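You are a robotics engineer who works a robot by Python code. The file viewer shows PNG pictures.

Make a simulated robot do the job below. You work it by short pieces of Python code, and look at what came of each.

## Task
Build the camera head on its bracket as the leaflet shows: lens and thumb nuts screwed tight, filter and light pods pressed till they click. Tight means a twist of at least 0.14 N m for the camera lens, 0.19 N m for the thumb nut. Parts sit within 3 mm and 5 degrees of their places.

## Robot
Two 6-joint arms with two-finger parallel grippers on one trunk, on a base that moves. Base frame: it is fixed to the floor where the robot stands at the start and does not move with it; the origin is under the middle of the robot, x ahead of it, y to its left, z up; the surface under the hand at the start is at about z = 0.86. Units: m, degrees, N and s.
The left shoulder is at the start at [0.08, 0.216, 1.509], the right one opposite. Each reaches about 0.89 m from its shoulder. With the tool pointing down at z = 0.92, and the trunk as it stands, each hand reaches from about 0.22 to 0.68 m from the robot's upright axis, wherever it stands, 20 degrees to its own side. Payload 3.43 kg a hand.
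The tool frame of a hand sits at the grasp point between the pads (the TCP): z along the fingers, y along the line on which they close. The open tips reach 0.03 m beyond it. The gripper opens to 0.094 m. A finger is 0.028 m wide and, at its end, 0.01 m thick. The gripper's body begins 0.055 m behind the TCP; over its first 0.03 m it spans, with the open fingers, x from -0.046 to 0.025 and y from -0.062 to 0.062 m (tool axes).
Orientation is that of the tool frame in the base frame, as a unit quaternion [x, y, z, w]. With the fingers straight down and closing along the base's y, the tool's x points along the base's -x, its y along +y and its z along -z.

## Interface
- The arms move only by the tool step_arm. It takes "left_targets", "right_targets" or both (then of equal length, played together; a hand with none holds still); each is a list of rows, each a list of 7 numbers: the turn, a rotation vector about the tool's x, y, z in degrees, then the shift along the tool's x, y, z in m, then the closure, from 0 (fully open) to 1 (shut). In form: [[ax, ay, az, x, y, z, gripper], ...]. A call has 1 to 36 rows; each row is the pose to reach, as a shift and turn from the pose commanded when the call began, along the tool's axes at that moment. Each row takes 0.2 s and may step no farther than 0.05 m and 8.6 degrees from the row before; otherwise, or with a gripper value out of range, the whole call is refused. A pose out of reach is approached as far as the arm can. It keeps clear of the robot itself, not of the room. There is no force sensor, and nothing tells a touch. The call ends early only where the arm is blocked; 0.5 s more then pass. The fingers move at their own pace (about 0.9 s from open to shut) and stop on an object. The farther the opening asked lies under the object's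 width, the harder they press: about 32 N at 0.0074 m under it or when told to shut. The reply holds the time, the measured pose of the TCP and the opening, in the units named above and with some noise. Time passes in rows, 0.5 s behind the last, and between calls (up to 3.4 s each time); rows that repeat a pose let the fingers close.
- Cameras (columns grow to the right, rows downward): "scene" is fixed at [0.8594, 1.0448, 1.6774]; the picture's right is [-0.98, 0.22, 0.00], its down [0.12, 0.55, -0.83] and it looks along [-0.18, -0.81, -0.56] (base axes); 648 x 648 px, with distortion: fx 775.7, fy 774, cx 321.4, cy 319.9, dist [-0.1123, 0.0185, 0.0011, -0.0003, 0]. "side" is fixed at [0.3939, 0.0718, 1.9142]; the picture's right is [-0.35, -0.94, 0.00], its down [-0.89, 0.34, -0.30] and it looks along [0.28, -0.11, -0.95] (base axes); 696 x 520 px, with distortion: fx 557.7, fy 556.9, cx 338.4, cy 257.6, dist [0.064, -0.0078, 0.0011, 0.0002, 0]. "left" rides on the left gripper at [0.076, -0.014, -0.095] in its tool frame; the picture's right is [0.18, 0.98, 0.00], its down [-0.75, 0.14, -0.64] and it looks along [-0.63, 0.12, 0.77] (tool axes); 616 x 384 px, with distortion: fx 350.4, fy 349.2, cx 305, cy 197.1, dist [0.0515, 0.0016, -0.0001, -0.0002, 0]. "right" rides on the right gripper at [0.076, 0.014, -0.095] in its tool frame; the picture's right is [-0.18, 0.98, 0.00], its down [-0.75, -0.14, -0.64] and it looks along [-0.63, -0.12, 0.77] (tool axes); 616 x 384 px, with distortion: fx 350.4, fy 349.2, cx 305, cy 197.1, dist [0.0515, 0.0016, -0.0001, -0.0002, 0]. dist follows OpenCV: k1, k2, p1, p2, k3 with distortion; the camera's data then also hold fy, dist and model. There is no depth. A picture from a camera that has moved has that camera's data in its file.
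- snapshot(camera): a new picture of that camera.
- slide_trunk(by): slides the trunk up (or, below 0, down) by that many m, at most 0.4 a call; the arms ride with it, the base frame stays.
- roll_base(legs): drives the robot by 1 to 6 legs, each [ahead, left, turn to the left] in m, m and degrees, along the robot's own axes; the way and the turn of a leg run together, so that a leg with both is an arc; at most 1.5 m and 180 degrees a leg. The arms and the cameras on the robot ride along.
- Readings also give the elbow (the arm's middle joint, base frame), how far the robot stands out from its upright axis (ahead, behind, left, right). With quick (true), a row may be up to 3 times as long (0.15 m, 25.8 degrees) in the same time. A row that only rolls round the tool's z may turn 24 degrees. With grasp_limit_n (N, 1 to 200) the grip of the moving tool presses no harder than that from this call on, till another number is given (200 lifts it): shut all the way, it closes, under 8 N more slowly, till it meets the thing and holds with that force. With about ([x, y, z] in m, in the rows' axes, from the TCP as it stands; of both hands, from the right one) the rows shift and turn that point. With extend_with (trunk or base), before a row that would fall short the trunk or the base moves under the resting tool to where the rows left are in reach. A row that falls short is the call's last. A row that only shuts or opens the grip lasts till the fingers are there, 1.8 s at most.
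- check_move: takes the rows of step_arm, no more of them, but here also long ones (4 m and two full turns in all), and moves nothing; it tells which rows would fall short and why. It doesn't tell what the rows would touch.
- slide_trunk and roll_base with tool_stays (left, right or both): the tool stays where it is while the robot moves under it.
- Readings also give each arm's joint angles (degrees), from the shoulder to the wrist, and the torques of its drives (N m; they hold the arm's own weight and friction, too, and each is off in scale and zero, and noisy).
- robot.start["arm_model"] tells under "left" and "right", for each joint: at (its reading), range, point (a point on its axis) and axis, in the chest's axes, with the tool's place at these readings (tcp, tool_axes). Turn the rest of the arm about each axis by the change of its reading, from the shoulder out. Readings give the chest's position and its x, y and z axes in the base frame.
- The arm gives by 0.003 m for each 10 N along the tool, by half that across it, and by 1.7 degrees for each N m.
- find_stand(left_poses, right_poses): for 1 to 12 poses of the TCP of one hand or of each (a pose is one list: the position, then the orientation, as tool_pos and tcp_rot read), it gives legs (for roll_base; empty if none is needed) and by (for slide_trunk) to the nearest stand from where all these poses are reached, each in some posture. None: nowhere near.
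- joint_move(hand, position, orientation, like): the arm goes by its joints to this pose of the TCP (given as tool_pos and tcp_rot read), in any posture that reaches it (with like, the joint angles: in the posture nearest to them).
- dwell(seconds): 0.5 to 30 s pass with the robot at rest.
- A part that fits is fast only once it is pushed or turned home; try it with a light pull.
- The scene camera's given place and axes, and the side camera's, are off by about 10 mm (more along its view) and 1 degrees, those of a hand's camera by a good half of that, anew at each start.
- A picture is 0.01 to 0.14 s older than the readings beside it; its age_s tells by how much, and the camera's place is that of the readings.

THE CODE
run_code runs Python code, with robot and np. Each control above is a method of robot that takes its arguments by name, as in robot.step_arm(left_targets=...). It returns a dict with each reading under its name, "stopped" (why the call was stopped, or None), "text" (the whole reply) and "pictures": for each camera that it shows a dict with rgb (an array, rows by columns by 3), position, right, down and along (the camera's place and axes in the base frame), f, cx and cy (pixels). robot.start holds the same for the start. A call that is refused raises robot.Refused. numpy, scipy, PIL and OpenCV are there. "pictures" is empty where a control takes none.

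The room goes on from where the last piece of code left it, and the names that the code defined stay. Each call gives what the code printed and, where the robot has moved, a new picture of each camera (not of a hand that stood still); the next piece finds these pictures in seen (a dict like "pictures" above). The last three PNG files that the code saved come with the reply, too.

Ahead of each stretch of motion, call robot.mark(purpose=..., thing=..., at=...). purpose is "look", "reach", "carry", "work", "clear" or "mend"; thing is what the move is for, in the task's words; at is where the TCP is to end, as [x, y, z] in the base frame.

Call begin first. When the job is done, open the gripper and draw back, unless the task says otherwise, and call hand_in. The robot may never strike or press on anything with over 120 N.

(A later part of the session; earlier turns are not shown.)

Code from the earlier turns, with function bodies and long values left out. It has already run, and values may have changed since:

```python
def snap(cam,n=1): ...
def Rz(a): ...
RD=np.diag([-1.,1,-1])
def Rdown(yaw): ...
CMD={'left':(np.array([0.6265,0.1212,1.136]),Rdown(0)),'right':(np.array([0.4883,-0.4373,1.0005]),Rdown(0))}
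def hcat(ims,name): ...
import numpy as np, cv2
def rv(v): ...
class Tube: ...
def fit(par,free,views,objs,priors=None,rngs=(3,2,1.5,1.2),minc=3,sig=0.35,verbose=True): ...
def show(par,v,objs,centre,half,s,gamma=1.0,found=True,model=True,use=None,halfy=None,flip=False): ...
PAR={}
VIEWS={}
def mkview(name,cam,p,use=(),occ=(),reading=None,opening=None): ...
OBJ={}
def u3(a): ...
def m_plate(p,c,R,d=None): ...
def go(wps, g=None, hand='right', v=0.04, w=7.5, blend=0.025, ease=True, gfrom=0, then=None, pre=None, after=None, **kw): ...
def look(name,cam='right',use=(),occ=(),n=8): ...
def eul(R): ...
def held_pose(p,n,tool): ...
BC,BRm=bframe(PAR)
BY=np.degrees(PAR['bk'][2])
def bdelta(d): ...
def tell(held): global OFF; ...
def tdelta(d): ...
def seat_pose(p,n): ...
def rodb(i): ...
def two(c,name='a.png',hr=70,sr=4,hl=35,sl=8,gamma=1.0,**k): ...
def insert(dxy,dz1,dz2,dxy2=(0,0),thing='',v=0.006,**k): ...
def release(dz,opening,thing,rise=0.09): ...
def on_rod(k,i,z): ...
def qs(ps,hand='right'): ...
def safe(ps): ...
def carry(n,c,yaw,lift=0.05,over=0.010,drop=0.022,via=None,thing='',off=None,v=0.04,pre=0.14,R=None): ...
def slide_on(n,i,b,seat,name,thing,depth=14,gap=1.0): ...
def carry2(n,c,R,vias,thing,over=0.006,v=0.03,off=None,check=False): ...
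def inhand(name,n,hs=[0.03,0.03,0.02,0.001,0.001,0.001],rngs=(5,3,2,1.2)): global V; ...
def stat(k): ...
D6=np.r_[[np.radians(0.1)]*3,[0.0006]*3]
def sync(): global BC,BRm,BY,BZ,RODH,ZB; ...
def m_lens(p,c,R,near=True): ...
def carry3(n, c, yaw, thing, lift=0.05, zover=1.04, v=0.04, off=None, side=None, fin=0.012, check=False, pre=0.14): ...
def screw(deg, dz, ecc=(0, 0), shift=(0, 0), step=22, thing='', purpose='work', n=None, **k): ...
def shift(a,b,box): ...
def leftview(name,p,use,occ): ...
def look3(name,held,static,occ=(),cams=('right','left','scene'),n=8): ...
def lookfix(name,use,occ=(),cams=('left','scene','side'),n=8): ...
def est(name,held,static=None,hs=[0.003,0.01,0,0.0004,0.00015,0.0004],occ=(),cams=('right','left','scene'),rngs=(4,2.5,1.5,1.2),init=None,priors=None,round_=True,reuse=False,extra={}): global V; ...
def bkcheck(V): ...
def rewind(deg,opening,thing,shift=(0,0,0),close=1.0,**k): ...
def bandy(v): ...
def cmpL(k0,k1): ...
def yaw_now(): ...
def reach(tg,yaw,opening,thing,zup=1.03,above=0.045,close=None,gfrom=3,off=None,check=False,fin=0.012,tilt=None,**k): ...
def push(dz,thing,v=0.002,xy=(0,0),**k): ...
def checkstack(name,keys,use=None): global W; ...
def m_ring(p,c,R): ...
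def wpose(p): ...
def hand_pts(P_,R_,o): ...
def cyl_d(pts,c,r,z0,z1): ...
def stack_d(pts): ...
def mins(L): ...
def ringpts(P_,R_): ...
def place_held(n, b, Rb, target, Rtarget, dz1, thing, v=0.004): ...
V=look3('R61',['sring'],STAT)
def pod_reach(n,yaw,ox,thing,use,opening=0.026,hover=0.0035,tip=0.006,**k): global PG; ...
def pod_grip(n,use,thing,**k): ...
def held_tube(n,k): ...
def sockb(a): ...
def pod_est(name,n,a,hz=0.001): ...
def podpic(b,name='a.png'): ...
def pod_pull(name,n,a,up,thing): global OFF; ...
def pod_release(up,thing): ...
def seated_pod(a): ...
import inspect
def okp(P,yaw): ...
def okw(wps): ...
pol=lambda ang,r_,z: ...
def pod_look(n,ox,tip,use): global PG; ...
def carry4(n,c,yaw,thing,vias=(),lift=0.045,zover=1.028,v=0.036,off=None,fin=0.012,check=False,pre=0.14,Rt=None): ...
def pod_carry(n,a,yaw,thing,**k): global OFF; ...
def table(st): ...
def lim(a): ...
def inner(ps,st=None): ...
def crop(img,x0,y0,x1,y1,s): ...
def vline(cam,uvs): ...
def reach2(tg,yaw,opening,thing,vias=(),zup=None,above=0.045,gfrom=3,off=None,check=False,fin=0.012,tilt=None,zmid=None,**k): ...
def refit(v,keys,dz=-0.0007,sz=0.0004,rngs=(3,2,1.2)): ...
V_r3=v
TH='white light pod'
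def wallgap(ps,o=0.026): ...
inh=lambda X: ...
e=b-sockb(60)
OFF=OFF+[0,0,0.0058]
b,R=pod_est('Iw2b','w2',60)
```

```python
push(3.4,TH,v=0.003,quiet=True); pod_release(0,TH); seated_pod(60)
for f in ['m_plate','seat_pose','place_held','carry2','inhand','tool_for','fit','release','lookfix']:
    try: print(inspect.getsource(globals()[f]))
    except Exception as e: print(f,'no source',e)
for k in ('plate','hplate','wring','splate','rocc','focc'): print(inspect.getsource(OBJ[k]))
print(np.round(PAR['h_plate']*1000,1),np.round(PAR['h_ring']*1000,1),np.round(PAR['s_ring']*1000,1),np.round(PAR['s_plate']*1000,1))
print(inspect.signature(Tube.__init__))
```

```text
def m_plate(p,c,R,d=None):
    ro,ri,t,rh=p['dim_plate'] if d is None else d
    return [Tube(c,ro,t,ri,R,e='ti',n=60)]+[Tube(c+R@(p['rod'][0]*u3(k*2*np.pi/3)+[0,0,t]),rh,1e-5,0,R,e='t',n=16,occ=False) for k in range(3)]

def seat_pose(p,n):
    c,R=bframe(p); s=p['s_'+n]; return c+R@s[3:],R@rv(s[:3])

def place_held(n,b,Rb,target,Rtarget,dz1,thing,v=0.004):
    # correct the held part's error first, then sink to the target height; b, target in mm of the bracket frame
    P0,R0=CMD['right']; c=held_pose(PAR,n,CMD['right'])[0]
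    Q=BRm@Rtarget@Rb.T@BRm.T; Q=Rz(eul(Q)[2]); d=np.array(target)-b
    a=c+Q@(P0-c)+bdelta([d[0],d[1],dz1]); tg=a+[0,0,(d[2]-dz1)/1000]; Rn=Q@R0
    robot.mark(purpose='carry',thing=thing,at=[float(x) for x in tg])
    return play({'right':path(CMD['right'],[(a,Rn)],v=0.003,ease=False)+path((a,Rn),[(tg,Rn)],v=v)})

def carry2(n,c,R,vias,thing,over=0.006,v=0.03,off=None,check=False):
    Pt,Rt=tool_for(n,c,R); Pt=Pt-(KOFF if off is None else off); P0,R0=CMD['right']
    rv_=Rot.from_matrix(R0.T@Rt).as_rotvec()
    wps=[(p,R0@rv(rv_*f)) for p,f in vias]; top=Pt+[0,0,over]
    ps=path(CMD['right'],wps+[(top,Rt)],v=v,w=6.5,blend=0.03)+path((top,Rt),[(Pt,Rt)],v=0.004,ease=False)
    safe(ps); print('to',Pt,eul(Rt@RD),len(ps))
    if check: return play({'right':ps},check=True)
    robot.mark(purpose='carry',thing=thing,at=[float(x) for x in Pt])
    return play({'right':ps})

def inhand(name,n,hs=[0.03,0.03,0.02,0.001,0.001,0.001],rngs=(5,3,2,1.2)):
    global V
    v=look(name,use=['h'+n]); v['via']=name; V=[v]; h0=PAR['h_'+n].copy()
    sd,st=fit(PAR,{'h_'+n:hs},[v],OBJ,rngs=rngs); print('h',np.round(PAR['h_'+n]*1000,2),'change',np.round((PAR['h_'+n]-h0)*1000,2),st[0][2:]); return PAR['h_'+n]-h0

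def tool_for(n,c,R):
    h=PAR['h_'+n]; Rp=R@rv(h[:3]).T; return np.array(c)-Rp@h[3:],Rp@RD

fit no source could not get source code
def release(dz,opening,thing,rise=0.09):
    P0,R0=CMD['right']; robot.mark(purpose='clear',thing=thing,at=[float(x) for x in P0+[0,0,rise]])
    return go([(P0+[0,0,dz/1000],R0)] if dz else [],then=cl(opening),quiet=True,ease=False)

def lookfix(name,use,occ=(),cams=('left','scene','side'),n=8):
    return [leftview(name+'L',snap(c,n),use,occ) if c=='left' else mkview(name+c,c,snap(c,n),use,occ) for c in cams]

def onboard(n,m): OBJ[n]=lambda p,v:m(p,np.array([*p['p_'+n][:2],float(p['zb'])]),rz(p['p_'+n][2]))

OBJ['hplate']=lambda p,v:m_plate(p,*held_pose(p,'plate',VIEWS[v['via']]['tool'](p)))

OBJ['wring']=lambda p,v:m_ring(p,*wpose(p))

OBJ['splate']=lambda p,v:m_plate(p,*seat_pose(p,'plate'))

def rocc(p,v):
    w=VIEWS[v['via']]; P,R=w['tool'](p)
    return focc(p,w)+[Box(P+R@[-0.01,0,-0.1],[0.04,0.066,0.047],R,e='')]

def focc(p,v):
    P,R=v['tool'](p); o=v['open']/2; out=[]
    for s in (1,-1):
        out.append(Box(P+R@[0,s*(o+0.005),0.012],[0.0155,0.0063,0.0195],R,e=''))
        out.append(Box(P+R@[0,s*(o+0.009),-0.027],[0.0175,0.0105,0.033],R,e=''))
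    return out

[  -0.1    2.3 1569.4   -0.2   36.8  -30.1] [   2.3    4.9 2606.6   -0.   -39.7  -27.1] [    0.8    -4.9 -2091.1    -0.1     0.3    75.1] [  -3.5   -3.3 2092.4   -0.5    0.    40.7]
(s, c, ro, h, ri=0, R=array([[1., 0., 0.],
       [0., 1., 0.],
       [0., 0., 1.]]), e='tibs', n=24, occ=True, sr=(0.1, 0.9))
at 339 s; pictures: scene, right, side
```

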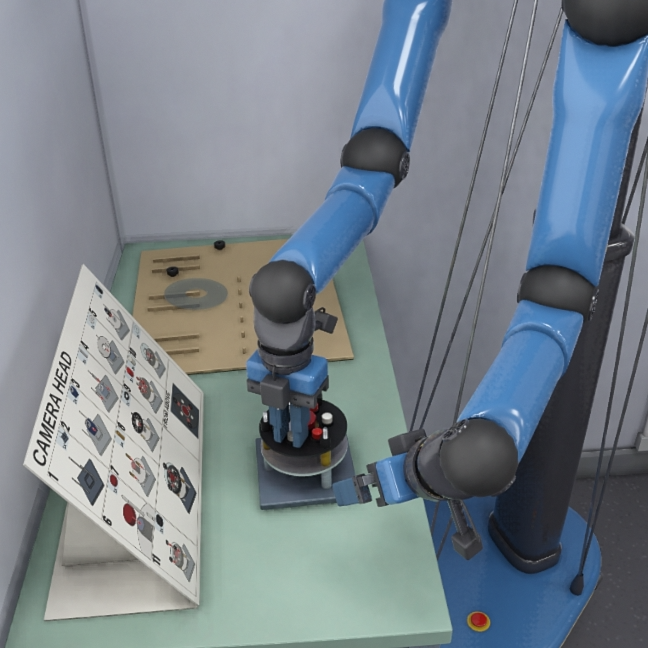

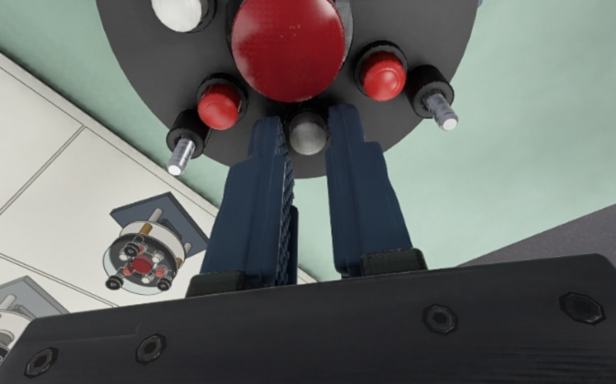

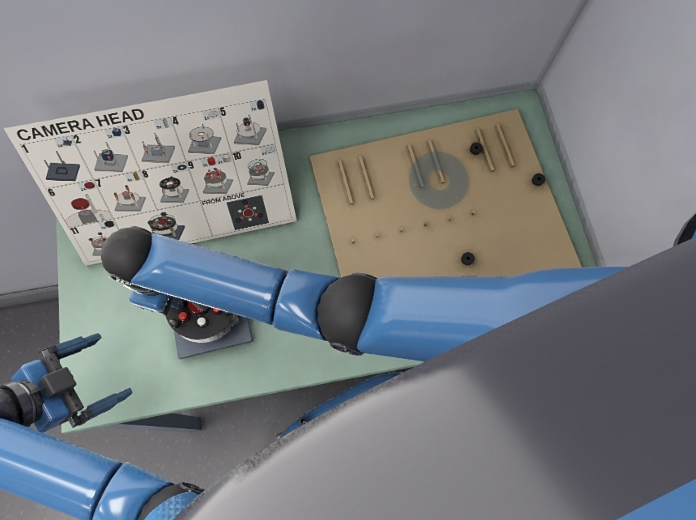

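```python
PAR['dim_diff']=np.array([0.062,0.0215,0.0025,0.0034])
PAR['w_diff']=np.array([0,-0.12,0,0.7994,-0.2916,0.876]); PAR['a_diff']=np.array([np.radians(-38)])
def dpose(p): w=p['w_diff']; return w[3:],rv(np.r_[w[:2],0])@Rz(np.degrees(p['a_diff'][0]))
OBJ['diff']=lambda p,v:m_plate(p,*dpose(p),p['dim_diff'])
vS=mkview('scene10','scene',snap('scene',16),['diff'],[]); vD=mkview('side10','side',snap('side',16),['diff'],[])
V_r3['use']=['diff']; DV=[vS,vD,V_r3]
sd,st=fit(PAR,{'w_diff':[0.1,0.1,0,0.005,0.005,0.004],'a_diff':0.1,'dim_diff':[0.001,0.002,0,0.0005]},DV,OBJ,rngs=(5,3,2,1.2))
print(PAR['w_diff'],np.degrees(PAR['w_diff'][:2]),np.degrees(PAR['a_diff']),PAR['dim_diff'],sd,st)
c,R=dpose(PAR)
hcat([show(PAR,vS,OBJ,c,45,6,1.0),show(PAR,vD,OBJ,c,45,6,1.0)],'a.png'); hcat([show(PAR,V_r3,OBJ,(200,45),150,4,1.0,halfy=50)],'b.png')
```

```text
[ 0.0063 -0.0912  0.      0.7997 -0.2926  0.8737] [ 0.3616 -5.2268] [-36.7129] [0.0625 0.0205 0.0025 0.0039] {'w_diff': array([0.0046, 0.0059, 0.    , 0.0001, 0.0003, 0.0003]), 'a_diff': array([0.0081]), 'dim_diff': array([0.0001, 0.0004, 0.    , 0.0002])} [('scene10', 'diff', 126, np.float64(0.30242803002933966)), ('side10', 'diff', 158, np.float64(0.33929140975355854)), ('Pr3_', 'diff', 14, np.float64(0.5205227290362378))]
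at 339 s; pictures: a.png, b.png
```

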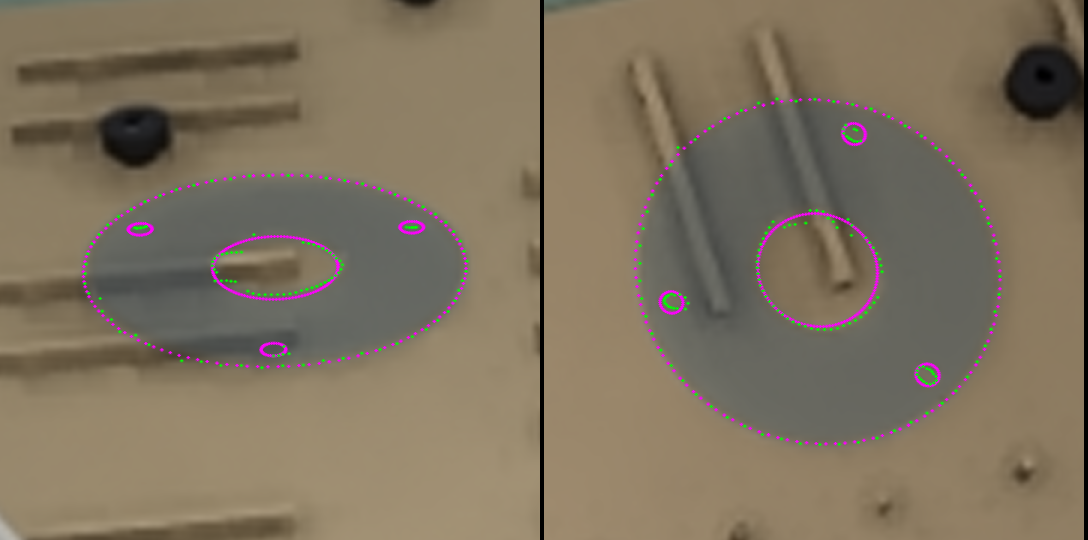

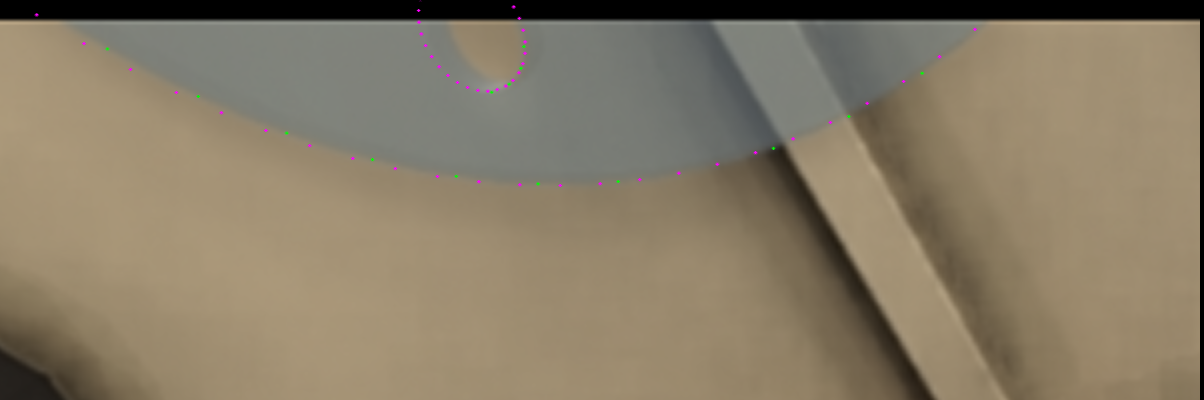

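```python
t=Tube(np.array([0.8,-0.29,0.874]),0.062,0.003,0.02,np.eye(3),e='t',n=6)
print(vars(t)); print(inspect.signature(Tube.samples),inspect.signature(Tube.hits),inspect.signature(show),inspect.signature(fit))
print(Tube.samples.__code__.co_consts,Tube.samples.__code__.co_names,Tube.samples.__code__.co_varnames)
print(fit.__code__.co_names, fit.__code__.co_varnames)
cam=vD['cam'](PAR)
try:
    o=t.samples(cam.t); print(type(o),[ (np.shape(x)) for x in o]); print(o)
except Exception as e: print(e)
```

```text
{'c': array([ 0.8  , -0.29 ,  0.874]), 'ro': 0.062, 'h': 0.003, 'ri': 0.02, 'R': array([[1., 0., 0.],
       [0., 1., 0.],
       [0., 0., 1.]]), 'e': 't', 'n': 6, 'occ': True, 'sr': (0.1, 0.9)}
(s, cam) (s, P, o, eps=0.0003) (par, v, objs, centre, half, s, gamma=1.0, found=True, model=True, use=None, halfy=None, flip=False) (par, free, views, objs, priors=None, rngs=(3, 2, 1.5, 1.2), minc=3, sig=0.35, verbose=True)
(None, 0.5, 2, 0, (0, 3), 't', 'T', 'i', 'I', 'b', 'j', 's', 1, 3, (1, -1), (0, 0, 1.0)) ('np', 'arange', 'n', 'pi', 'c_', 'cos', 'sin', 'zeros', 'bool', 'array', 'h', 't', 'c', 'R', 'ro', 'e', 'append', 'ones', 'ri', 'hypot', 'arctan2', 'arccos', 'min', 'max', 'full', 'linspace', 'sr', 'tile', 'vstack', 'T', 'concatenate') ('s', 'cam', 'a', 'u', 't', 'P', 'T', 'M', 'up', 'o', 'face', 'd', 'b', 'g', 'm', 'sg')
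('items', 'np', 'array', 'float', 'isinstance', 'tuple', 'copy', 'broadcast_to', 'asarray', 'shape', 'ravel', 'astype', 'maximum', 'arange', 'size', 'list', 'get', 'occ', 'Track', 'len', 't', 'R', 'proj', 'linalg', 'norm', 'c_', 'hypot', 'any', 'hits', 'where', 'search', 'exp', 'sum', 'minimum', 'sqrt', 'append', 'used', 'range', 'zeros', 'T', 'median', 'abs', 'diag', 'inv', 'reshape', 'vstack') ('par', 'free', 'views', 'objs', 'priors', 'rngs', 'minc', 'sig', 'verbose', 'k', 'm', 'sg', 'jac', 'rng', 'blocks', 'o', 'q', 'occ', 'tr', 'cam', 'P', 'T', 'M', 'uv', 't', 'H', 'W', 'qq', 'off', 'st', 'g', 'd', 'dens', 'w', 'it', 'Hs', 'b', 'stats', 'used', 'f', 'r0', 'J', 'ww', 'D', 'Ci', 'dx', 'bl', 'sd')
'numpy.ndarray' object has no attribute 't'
at 339 s; pictures: none, as the robot has not moved
```

```python
o=t.samples(cam); print([(np.shape(x),np.asarray(x).dtype) for x in o])
class Sil:
    # outline of a see-through disc (hole=False) or of a hole in it
    def __init__(s,c,r,h,R,hole,n): s.c=np.array(c); s.r=r; s.h=h; s.R=R; s.hole=hole; s.n=n; s.occ=False; s.e='t'; s.fix=None
    def samples(s,cam):
        a=(np.arange(s.n)+0.5)*2*np.pi/s.n; u=np.c_[np.cos(a),np.sin(a),np.zeros(s.n)]; T=np.c_[-u[:,1],u[:,0],np.zeros(s.n)]
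        o=(cam.t-s.c)@s.R; face=((o-s.r*u)*u).sum(1)>0; up=o[2]>s.h/2
        top=(face if s.hole else ~face)==up
        P=s.r*u+np.outer(top*s.h,[0,0,1.]); M=np.ones(s.n,bool)
        # keep off the places where the outline changes from one face to the other
        z2=np.where(top,0,s.h); Q=P+(o-P)*((z2-P[:,2])/(o[2]-P[:,2]))[:,None]; rq=np.hypot(Q[:,0],Q[:,1])
        M=(rq<s.r-0.00012)
        return s.c+P@s.R.T,T@s.R.T,M
    def hits(s,P,o,eps=0.0003): return np.zeros(len(P),bool)
def m_diff(p,c,R):
    ro,ri,t,rh=p['dim_diff']
    return [Sil(c,ro,t,R,False,72),Sil(c,ri,t,R,True,40)]+[Sil(c+R@(p['rod'][0]*u3(k*2*np.pi/3)),rh,t,R,True,20) for k in range(3)]
OBJ['diff']=lambda p,v:m_diff(p,*dpose(p))
PAR['dim_diff']=np.array([0.062,0.0215,0.003,0.0037]); PAR['w_diff'][5]=0.8745; PAR['w_diff'][1]=-0.11
sd,st=fit(PAR,{'w_diff':[0.1,0.1,0,0.005,0.005,0.004],'a_diff':0.1,'dim_diff':[0.001,0.002,0.002,0.0005]},DV,OBJ,rngs=(3,2,1.2,1.2))
print(PAR['w_diff'],np.degrees(PAR['w_diff'][:2]),np.degrees(PAR['a_diff']),PAR['dim_diff'],sd,st)
c,R=dpose(PAR)
hcat([show(PAR,vS,OBJ,c,45,7,1.0),show(PAR,vD,OBJ,c,45,7,1.0)],'a.png'); hcat([show(PAR,V_r3,OBJ,(200,45),150,4,1.0,halfy=50)],'b.png')
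```

```text
[((6, 3), dtype('float64')), ((6, 3), dtype('float64')), ((6,), dtype('bool'))]
[ 0.1235 -0.1542  0.      0.7996 -0.2925  0.874 ] [ 7.0751 -8.8365] [-35.6663] [0.062  0.0219 0.0038 0.0039] {'w_diff': array([0.0326, 0.0259, 0.    , 0.0004, 0.0006, 0.0008]), 'a_diff': array([0.0149]), 'dim_diff': array([0.001 , 0.0005, 0.0012, 0.0003])} [('scene10', 'diff', 32, np.float64(0.5109432256057683)), ('side10', 'diff', 74, np.float64(0.4381943084389339)), ('Pr3_', 'diff', 7, np.float64(0.11043906032562469))]
at 339 s; pictures: a.png, b.png
```

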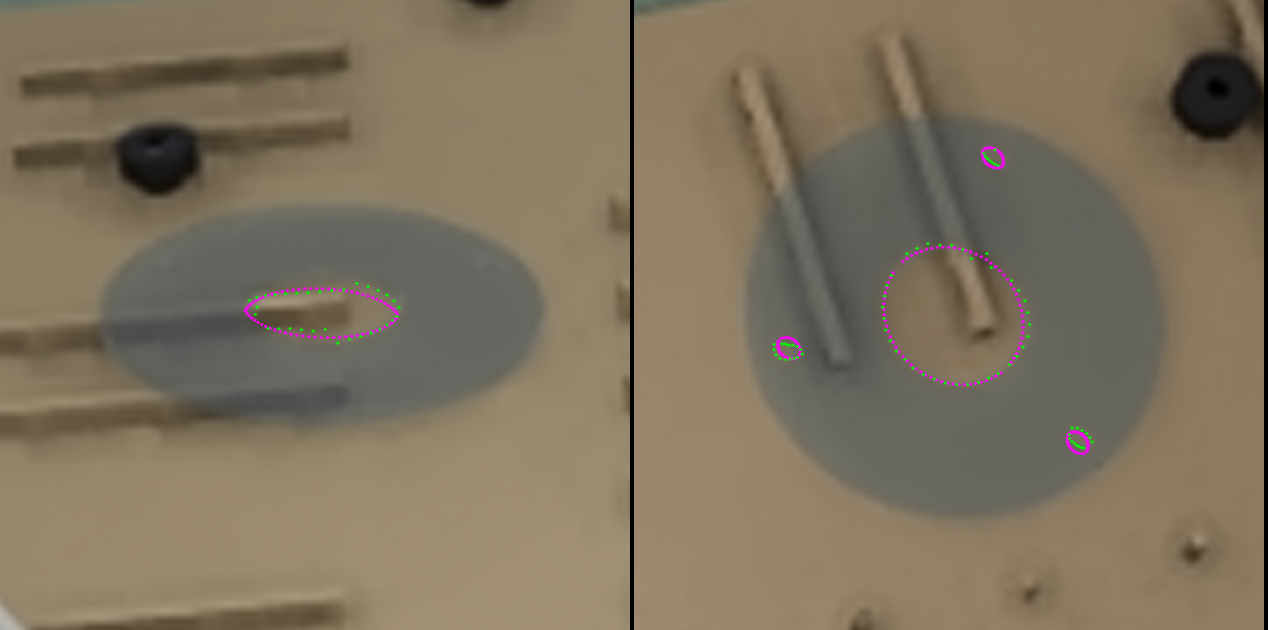

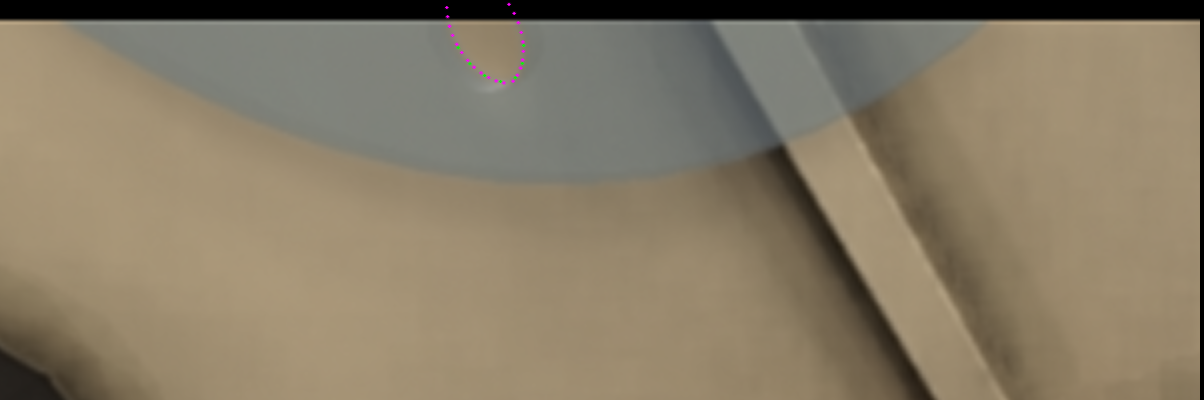

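```python
def _s(s,cam):
    a=(np.arange(s.n)+0.5)*2*np.pi/s.n; u=np.c_[np.cos(a),np.sin(a),np.zeros(s.n)]; T=np.c_[-u[:,1],u[:,0],np.zeros(s.n)]
    o=(cam.t-s.c)@s.R; face=((o-s.r*u)*u).sum(1)>0; up=o[2]>s.h/2
    top=(face if s.hole else ~face)==up
    top=~top if s.hole else top
    # hole: the wall that faces the camera is the one whose outward normal (-u) does
    if s.hole: top=(face==up)
    P=s.r*u+np.outer(top*s.h,[0,0,1.])
    z2=np.where(top,0,s.h); Q=P+(o-P)*((z2-P[:,2])/(o[2]-P[:,2]))[:,None]; rq=np.hypot(Q[:,0],Q[:,1])
    M=(rq<s.r-0.00012) if s.hole else (rq>s.r+0.00012)
    return s.c+P@s.R.T,T@s.R.T,M
Sil.samples=_s
PAR['dim_diff']=np.array([0.062,0.0219,0.003,0.0037]); PAR['w_diff']=np.array([0,-0.1,0,0.7997,-0.2926,0.8745])
sd,st=fit(PAR,{'w_diff':[0.1,0.1,0,0.005,0.005,0.004],'a_diff':0.1,'dim_diff':[0.001,0.002,0.002,0.0005]},DV,OBJ,rngs=(3,2,1.2,1.2))
print(PAR['w_diff'],np.degrees(PAR['w_diff'][:2]),np.degrees(PAR['a_diff']),PAR['dim_diff'],sd,st)
c,R=dpose(PAR)
hcat([show(PAR,vS,OBJ,c,45,7,1.0),show(PAR,vD,OBJ,c,45,7,1.0)],'a.png'); hcat([show(PAR,V_r3,OBJ,(200,45),150,4,1.0,halfy=50)],'b.png')
```

```text
[ 0.0447 -0.0947  0.      0.7996 -0.2927  0.8734] [ 2.5596 -5.4238] [-35.8642] [0.0619 0.0222 0.0051 0.0039] {'w_diff': array([0.0073, 0.0056, 0.    , 0.0002, 0.0002, 0.0005]), 'a_diff': array([0.0056]), 'dim_diff': array([0.0002, 0.0004, 0.0008, 0.0002])} [('scene10', 'diff', 105, np.float64(0.13484969532339725)), ('side10', 'diff', 147, np.float64(0.13627990341724314)), ('Pr3_', 'diff', 15, np.float64(0.24119887260626335))]
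at 339 s; pictures: a.png, b.png
```

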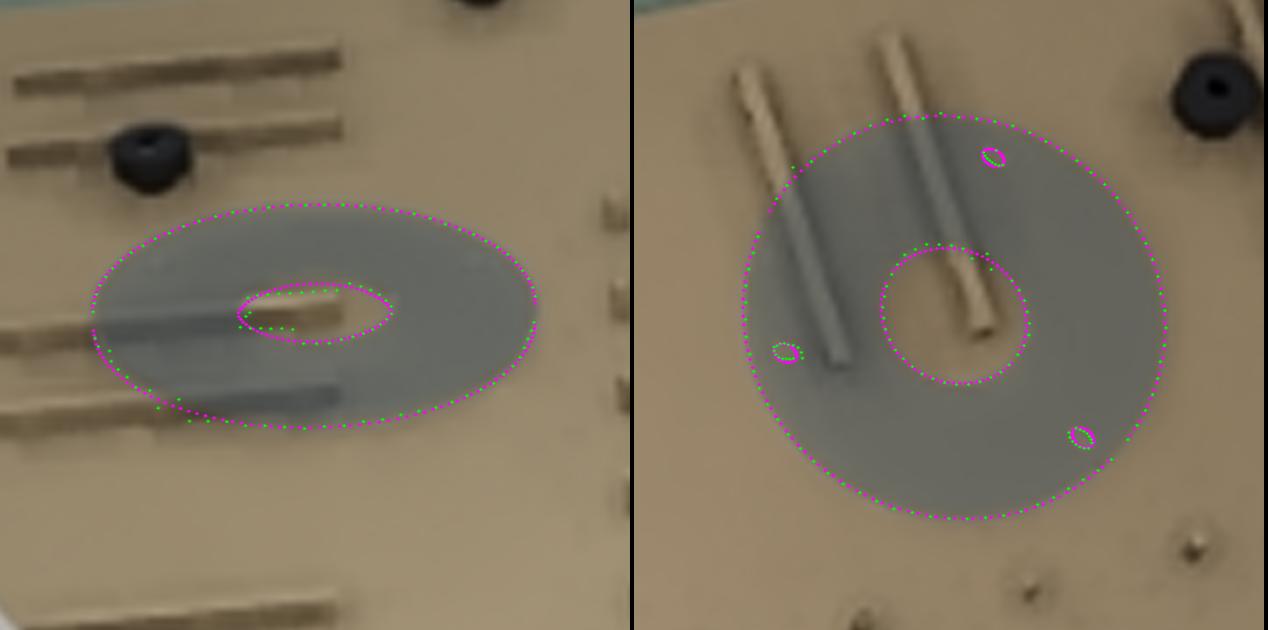

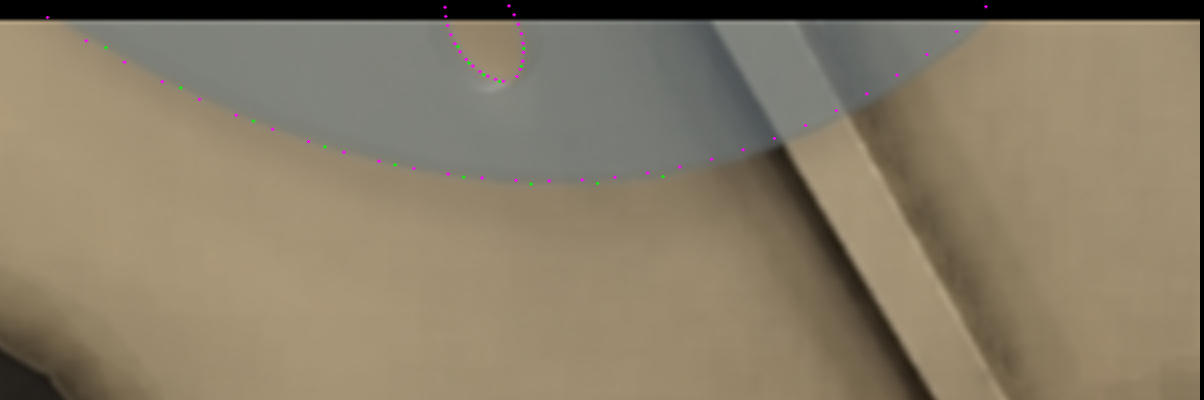

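```python
TH='diffuser'
PAR['dim_diff'][2]=0.004; PAR['w_diff'][5]=0.8744
def dgrip(up):
    c,R=dpose(PAR); Rp=R@Rz(120-90); return c+Rp@[0,0.0397,0.028+up],Rp
tg,Rp=dgrip(0.011); T_=rv(np.r_[PAR['w_diff'][:2],0]); yw=np.degrees(PAR['a_diff'][0])+30
print(tg,yw,np.abs(T_@Rdown(yw)-Rp@RD).max())
c=reach2(tg,yw,0.056,TH,zup=1.03,tilt=T_,gfrom=4,check=True); print(c[:3],wallgap(c[3],0.056))
reach2(tg,yw,0.056,TH,zup=1.03,tilt=T_,gfrom=4)
v=look('Pd',use=['diff']); 
sd,st=fit(PAR,{'d_Pd':(np.array([0,0,0,0,0,-0.0005]),D6),'w_diff':[0.01,0.01,0,0.002,0.002,0.001],'a_diff':0.03,'dim_diff':[0.0003,0.001,0.001,0.0005]},[v,vS,vD,V_r3],OBJ,rngs=(5,3,2,1.2))
print(PAR['d_Pd']*1000,PAR['w_diff'],np.degrees(PAR['w_diff'][:2]),np.degrees(PAR['a_diff']),PAR['dim_diff'],st)
hcat([show(PAR,v,OBJ,(260,170),260,2.4,1.0,halfy=170)],'a.png')
```

```text
[ 0.7999 -0.255   0.9153] -5.86415388720777 1.3877787807814457e-16
(19, np.float64(0.2764183723496905), 'every row is in reach') (np.float64(0.15492267441202748), np.float64(0.2417750522692799))
right t 342.8 P [ 0.8001 -0.2562  0.9148] meas-cmd mm [ 1.2  0.2 -1.6] deg [ 0.03 -0.11  0.01] open 0.0566 q [18.4, 8.4, 0.0, 81.7, 3.5, -85.1, -5.0] tq [-0.39, 11.97, -0.16, 7.37, 0.05, 0.07, 0.03] zc 1.5076 
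[-0.4825  0.614   0.4123 -0.1457  0.0437 -0.1417] [ 0.0439 -0.0977  0.      0.7996 -0.2925  0.8737] [ 2.5128 -5.5977] [-36.4741] [0.0619 0.0221 0.0047 0.0037] [('Pd', 'diff', 96, np.float64(0.16734027483551095)), ('scene10', 'diff', 105, np.float64(0.18572016998112184)), ('side10', 'diff', 147, np.float64(0.11334720498284664)), ('Pr3_', 'diff', 18, np.float64(0.6463380185072177))]
at 343 s; pictures: scene, right, side, a.png
```

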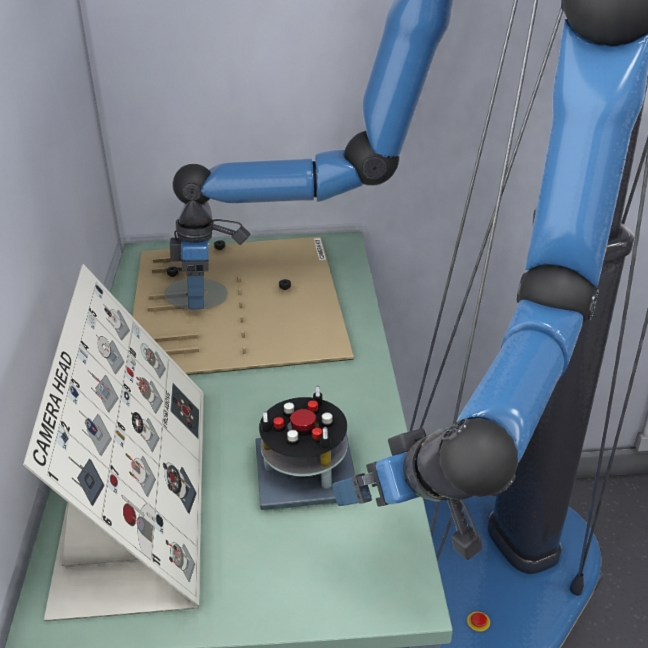

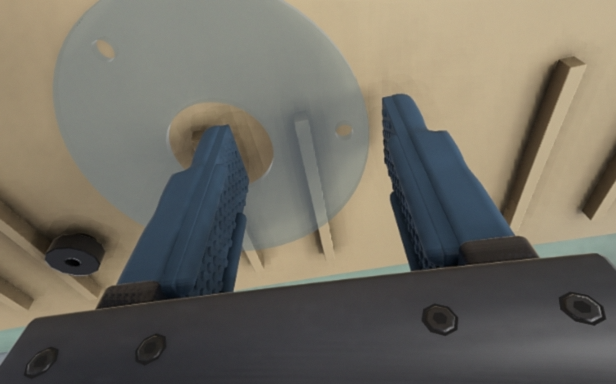

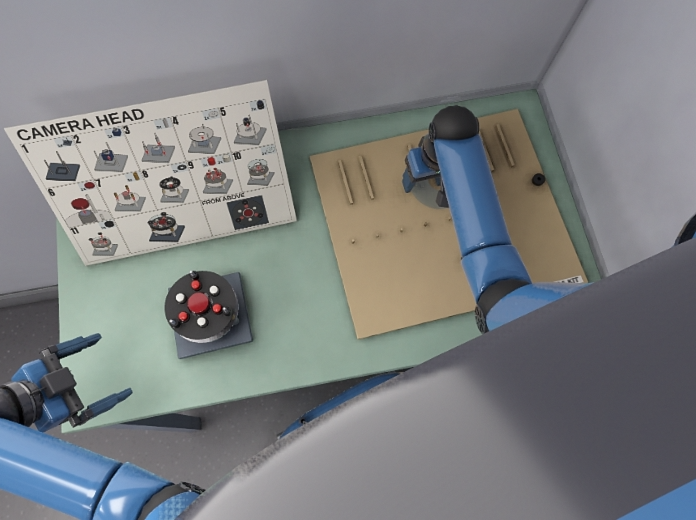

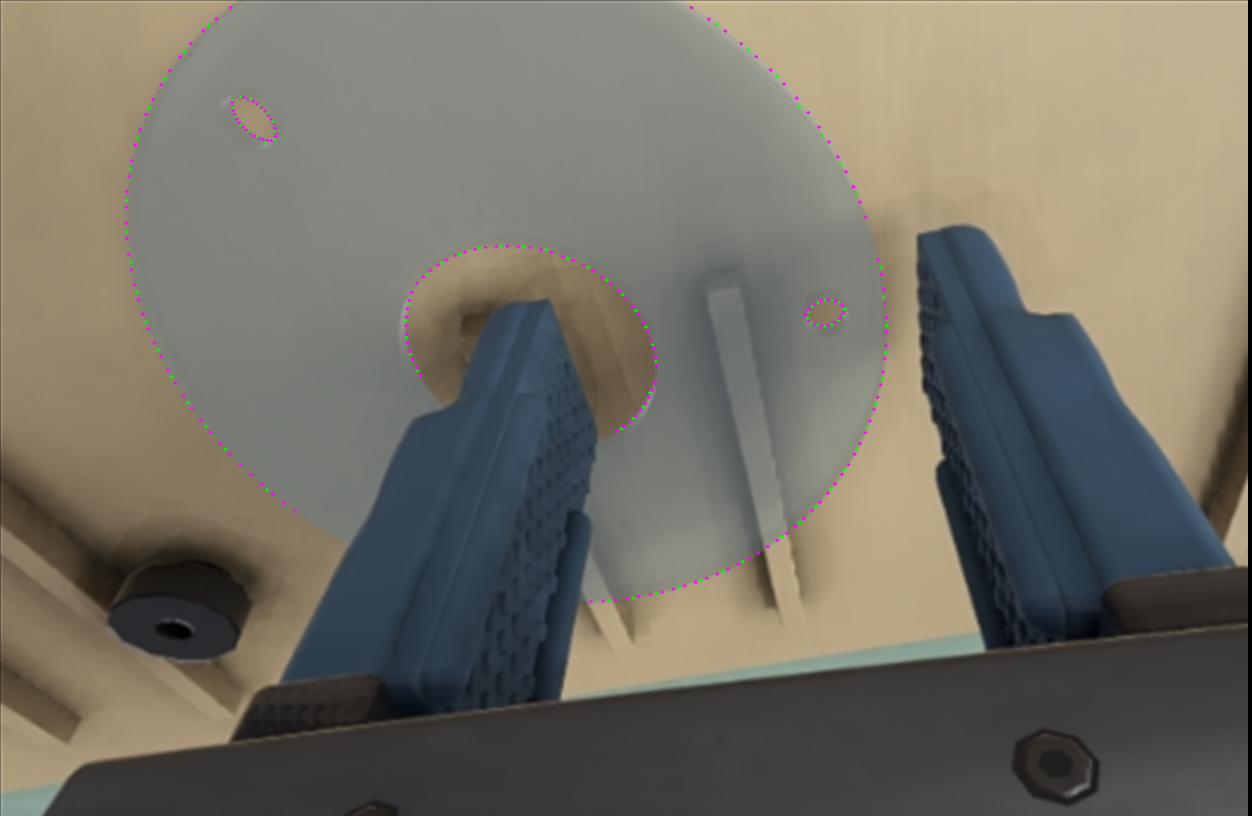

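```python
P_,R_=v['tool'](PAR); tg,Rp=dgrip(0.0008); c,R=dpose(PAR)
print('centre in hand',(c-P_)@(R_@RD)*1000,eul((R_@RD).T@Rp),'move',(tg-P_)*1000)
P0,R0=CMD['right']; Pt=P0+(tg-P_); Rt=Rp@RD@R_.T@R0
Rt=(Rp@RD@R_.T)@R0
robot.mark(purpose='reach',thing=TH,at=[float(x) for x in Pt])
go([(Pt,Rt)],v=0.004,ease=False,then=1.0)
PAR['h_diff']=np.array([0,0,-np.pi/6,0,-0.0397,-0.0288])
OBJ['hdiff']=lambda p,v:m_diff(p,*held_pose(p,'diff',VIEWS[v['via']]['tool'](p)))
inhand('Gd','diff'); hcat([show(PAR,V[0],OBJ,(260,170),260,2.4,1.0,halfy=170)],'a.png')
```

```text
centre in hand [  0.1217 -37.9222 -38.7725] [-0.0057 -0.138  -0.6542] move [ 1.6258  2.1558 -9.7806]
right t 344.9 P [ 0.8001 -0.2534  0.9076] meas-cmd mm [-0.4  0.8  0.9] deg [-0.1   0.13  0.21] open 0.0434 q [18.0, 8.8, 0.0, 79.6, 3.5, -83.6, -4.2] tq [-0.29, 12.71, 0.09, 6.97, 0.07, 0.13, -0.07] zc 1.5076 
h [   3.9    -2.96 -536.48    0.05  -39.69  -29.75] change [  3.9   -2.96 -12.88   0.05   0.01  -0.95] (85, np.float64(0.14487611450973117))
at 345 s; pictures: scene, right, side, a.png
```

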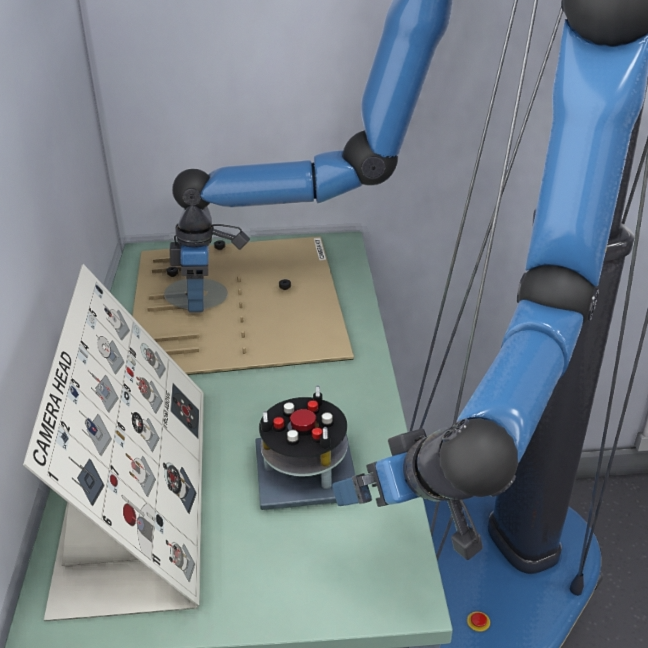

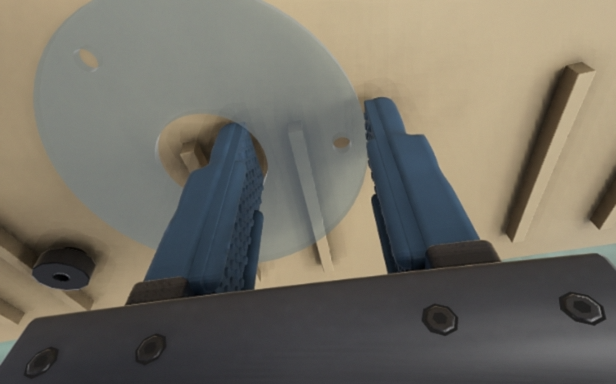

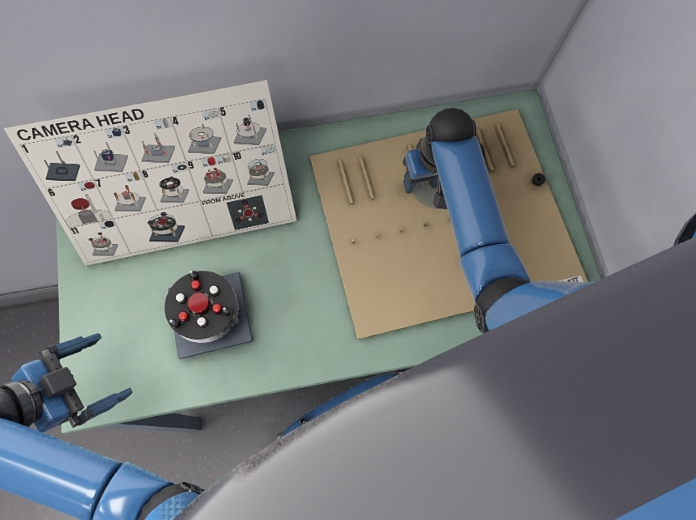

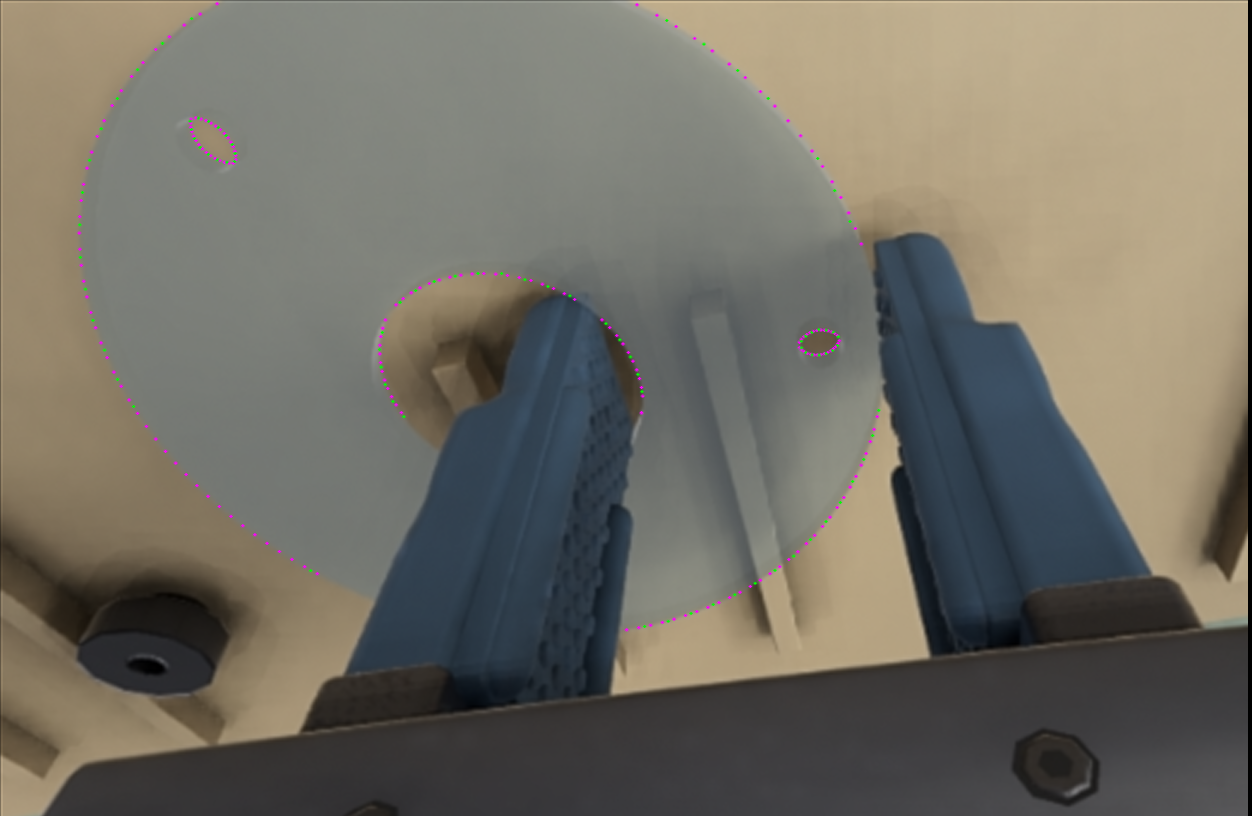

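```python
P0,R0=CMD['right']; y0=eul(R0@RD)[2]
robot.mark(purpose='carry',thing=TH,at=[0.736,0.222,1.02])
go([(P0+[0,0,0.012],R0),(P0+[-0.004,0.012,0.045],Rdown(y0-3))],v=0.015,w=4,blend=0.008)
inhand('Gd2','diff'); hcat([show(PAR,V[0],OBJ,(260,170),260,2.4,1.0,halfy=170)],'a.png')
```

```text
right t 346.2 P [ 0.7969 -0.2424  0.9496] meas-cmd mm [ 0.4 -0.2 -2.1] deg [-0.25 -0.21 -0.09] open 0.0434 q [14.8, 9.9, 0.0, 86.2, -0.1, -95.9, 2.6] tq [-0.65, 13.15, -0.47, 6.91, -0.03, -0.02, -0.04] zc 1.5076 
h [   0.53   -3.57 -538.09    0.07  -39.64  -29.73] change [-3.37 -0.61 -1.61  0.02  0.05  0.02] (90, np.float64(0.1709061449110583))
at 346 s; pictures: scene, right, side, a.png
```

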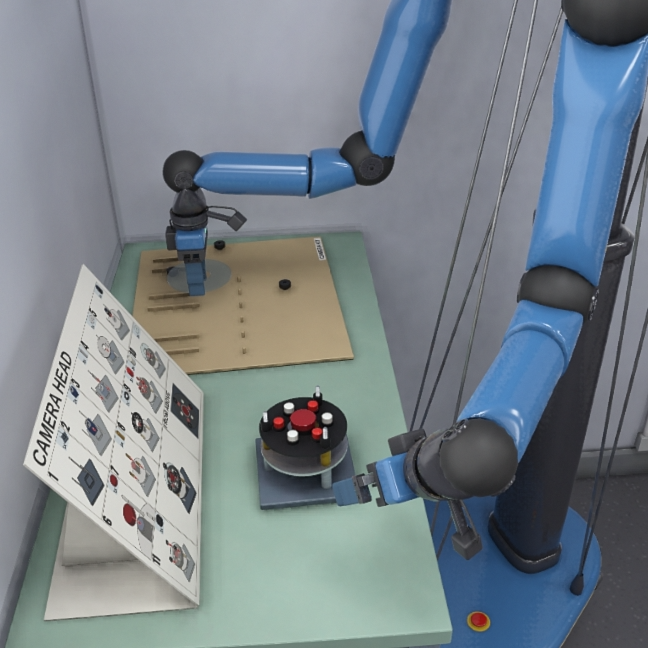

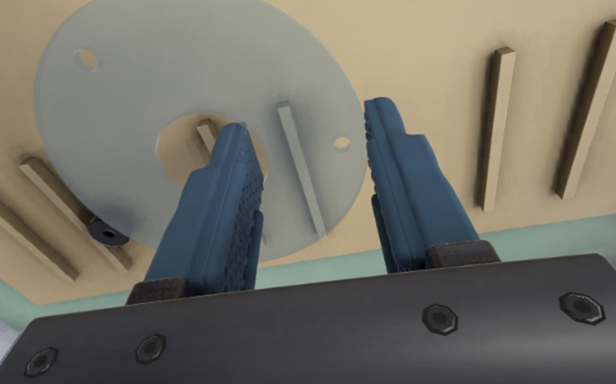

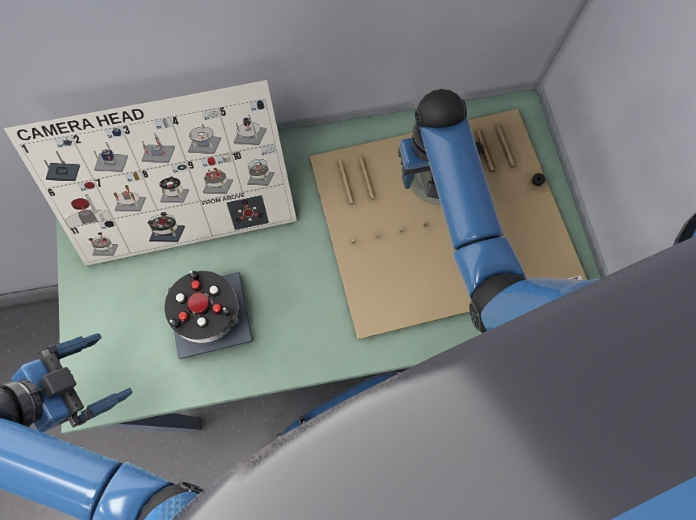

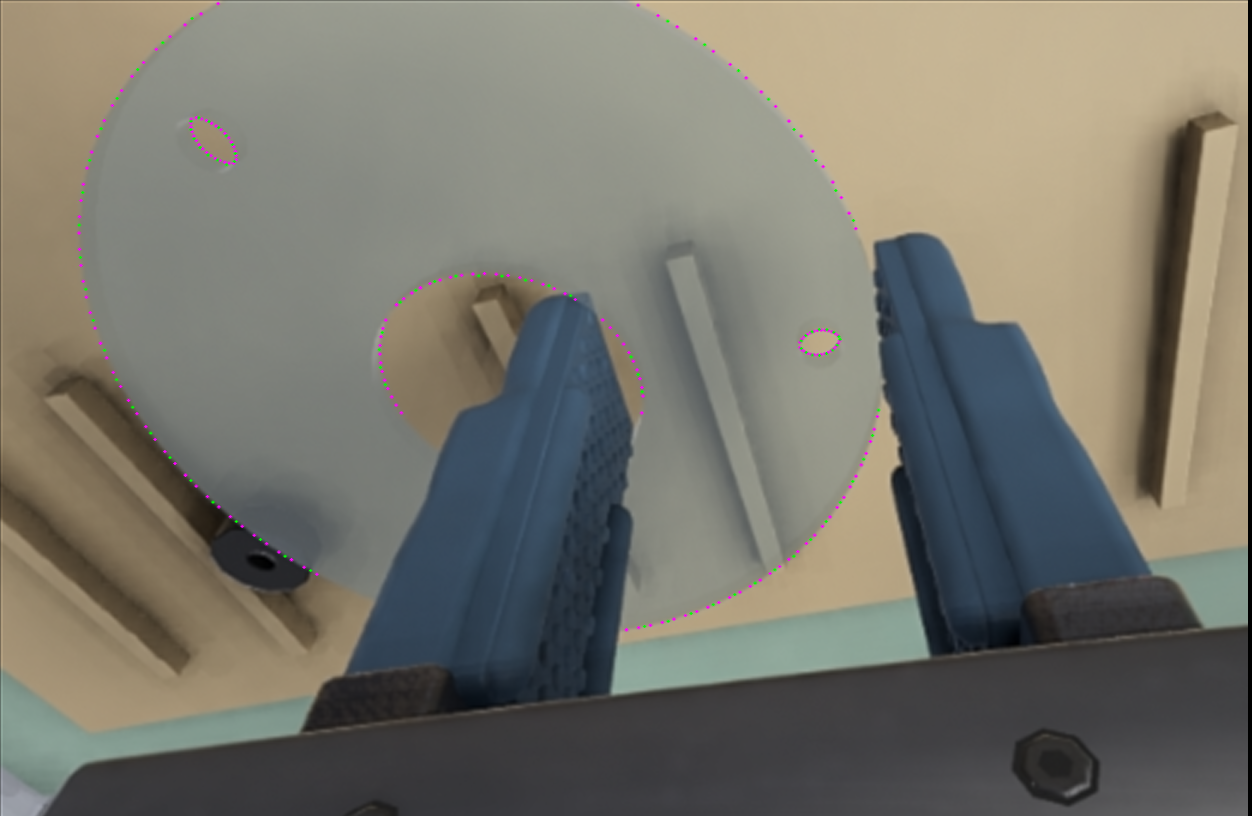

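```python
KOFF=np.array([-0.0007,0.0016,-0.0006])
Rdt=BRm@Rz(-120); cdt=BC+bdelta([0,0,115.0])
vias=[(np.array([0.778,-0.09,1.012]),0.38),(np.array([0.755,0.08,1.029]),0.8)]
print(carry2('diff',cdt,Rdt,vias,TH,over=0.009,check=True))
carry2('diff',cdt,Rdt,vias,TH,over=0.009); OFF=KOFF.copy()
b,R=est('Hd','diff',hs=[0.004,0.004,0.004,0.0003,0.0003,0.0003],round_=False)
hcat([show(PAR,V[0],OBJ,(240,150),200,2.6,0.7,halfy=150),show(PAR,V[1],OBJ,BC+[0,0,0.1],85,4.5,0.7,flip=True,halfy=60)],'a.png')
```

```text
to [0.7366 0.2213 1.0187] [  0.0248   0.2027 -96.5505] 21
every row is in reach
to [0.7366 0.2213 1.0187] [  0.0248   0.2027 -96.5505] 21
right t 350.7 P [0.737  0.2232 1.0169] meas-cmd mm [ 0.4  1.9 -1.8] deg [-0.04  0.04  0.07] open 0.0429 q [-41.4, 32.3, 0.0, 64.5, -0.1, -96.6, 145.5] tq [-0.88, 19.06, -1.09, 7.62, -0.1, 0.11, -0.06] zc 1.5076 
d [ 0.8  -1.57  0.59 -0.72  0.76  0.81] h [   4.18   -0.01 -531.1     0.48  -39.5   -30.25] true-cmd [ 0.09  2.54 -0.67] [-0.07 -0.16  0.15]
in bracket frame [  0.9    0.51 114.3 ] [   0.31    0.29 -119.45]
at 351 s; pictures: scene, right, side, a.png
```

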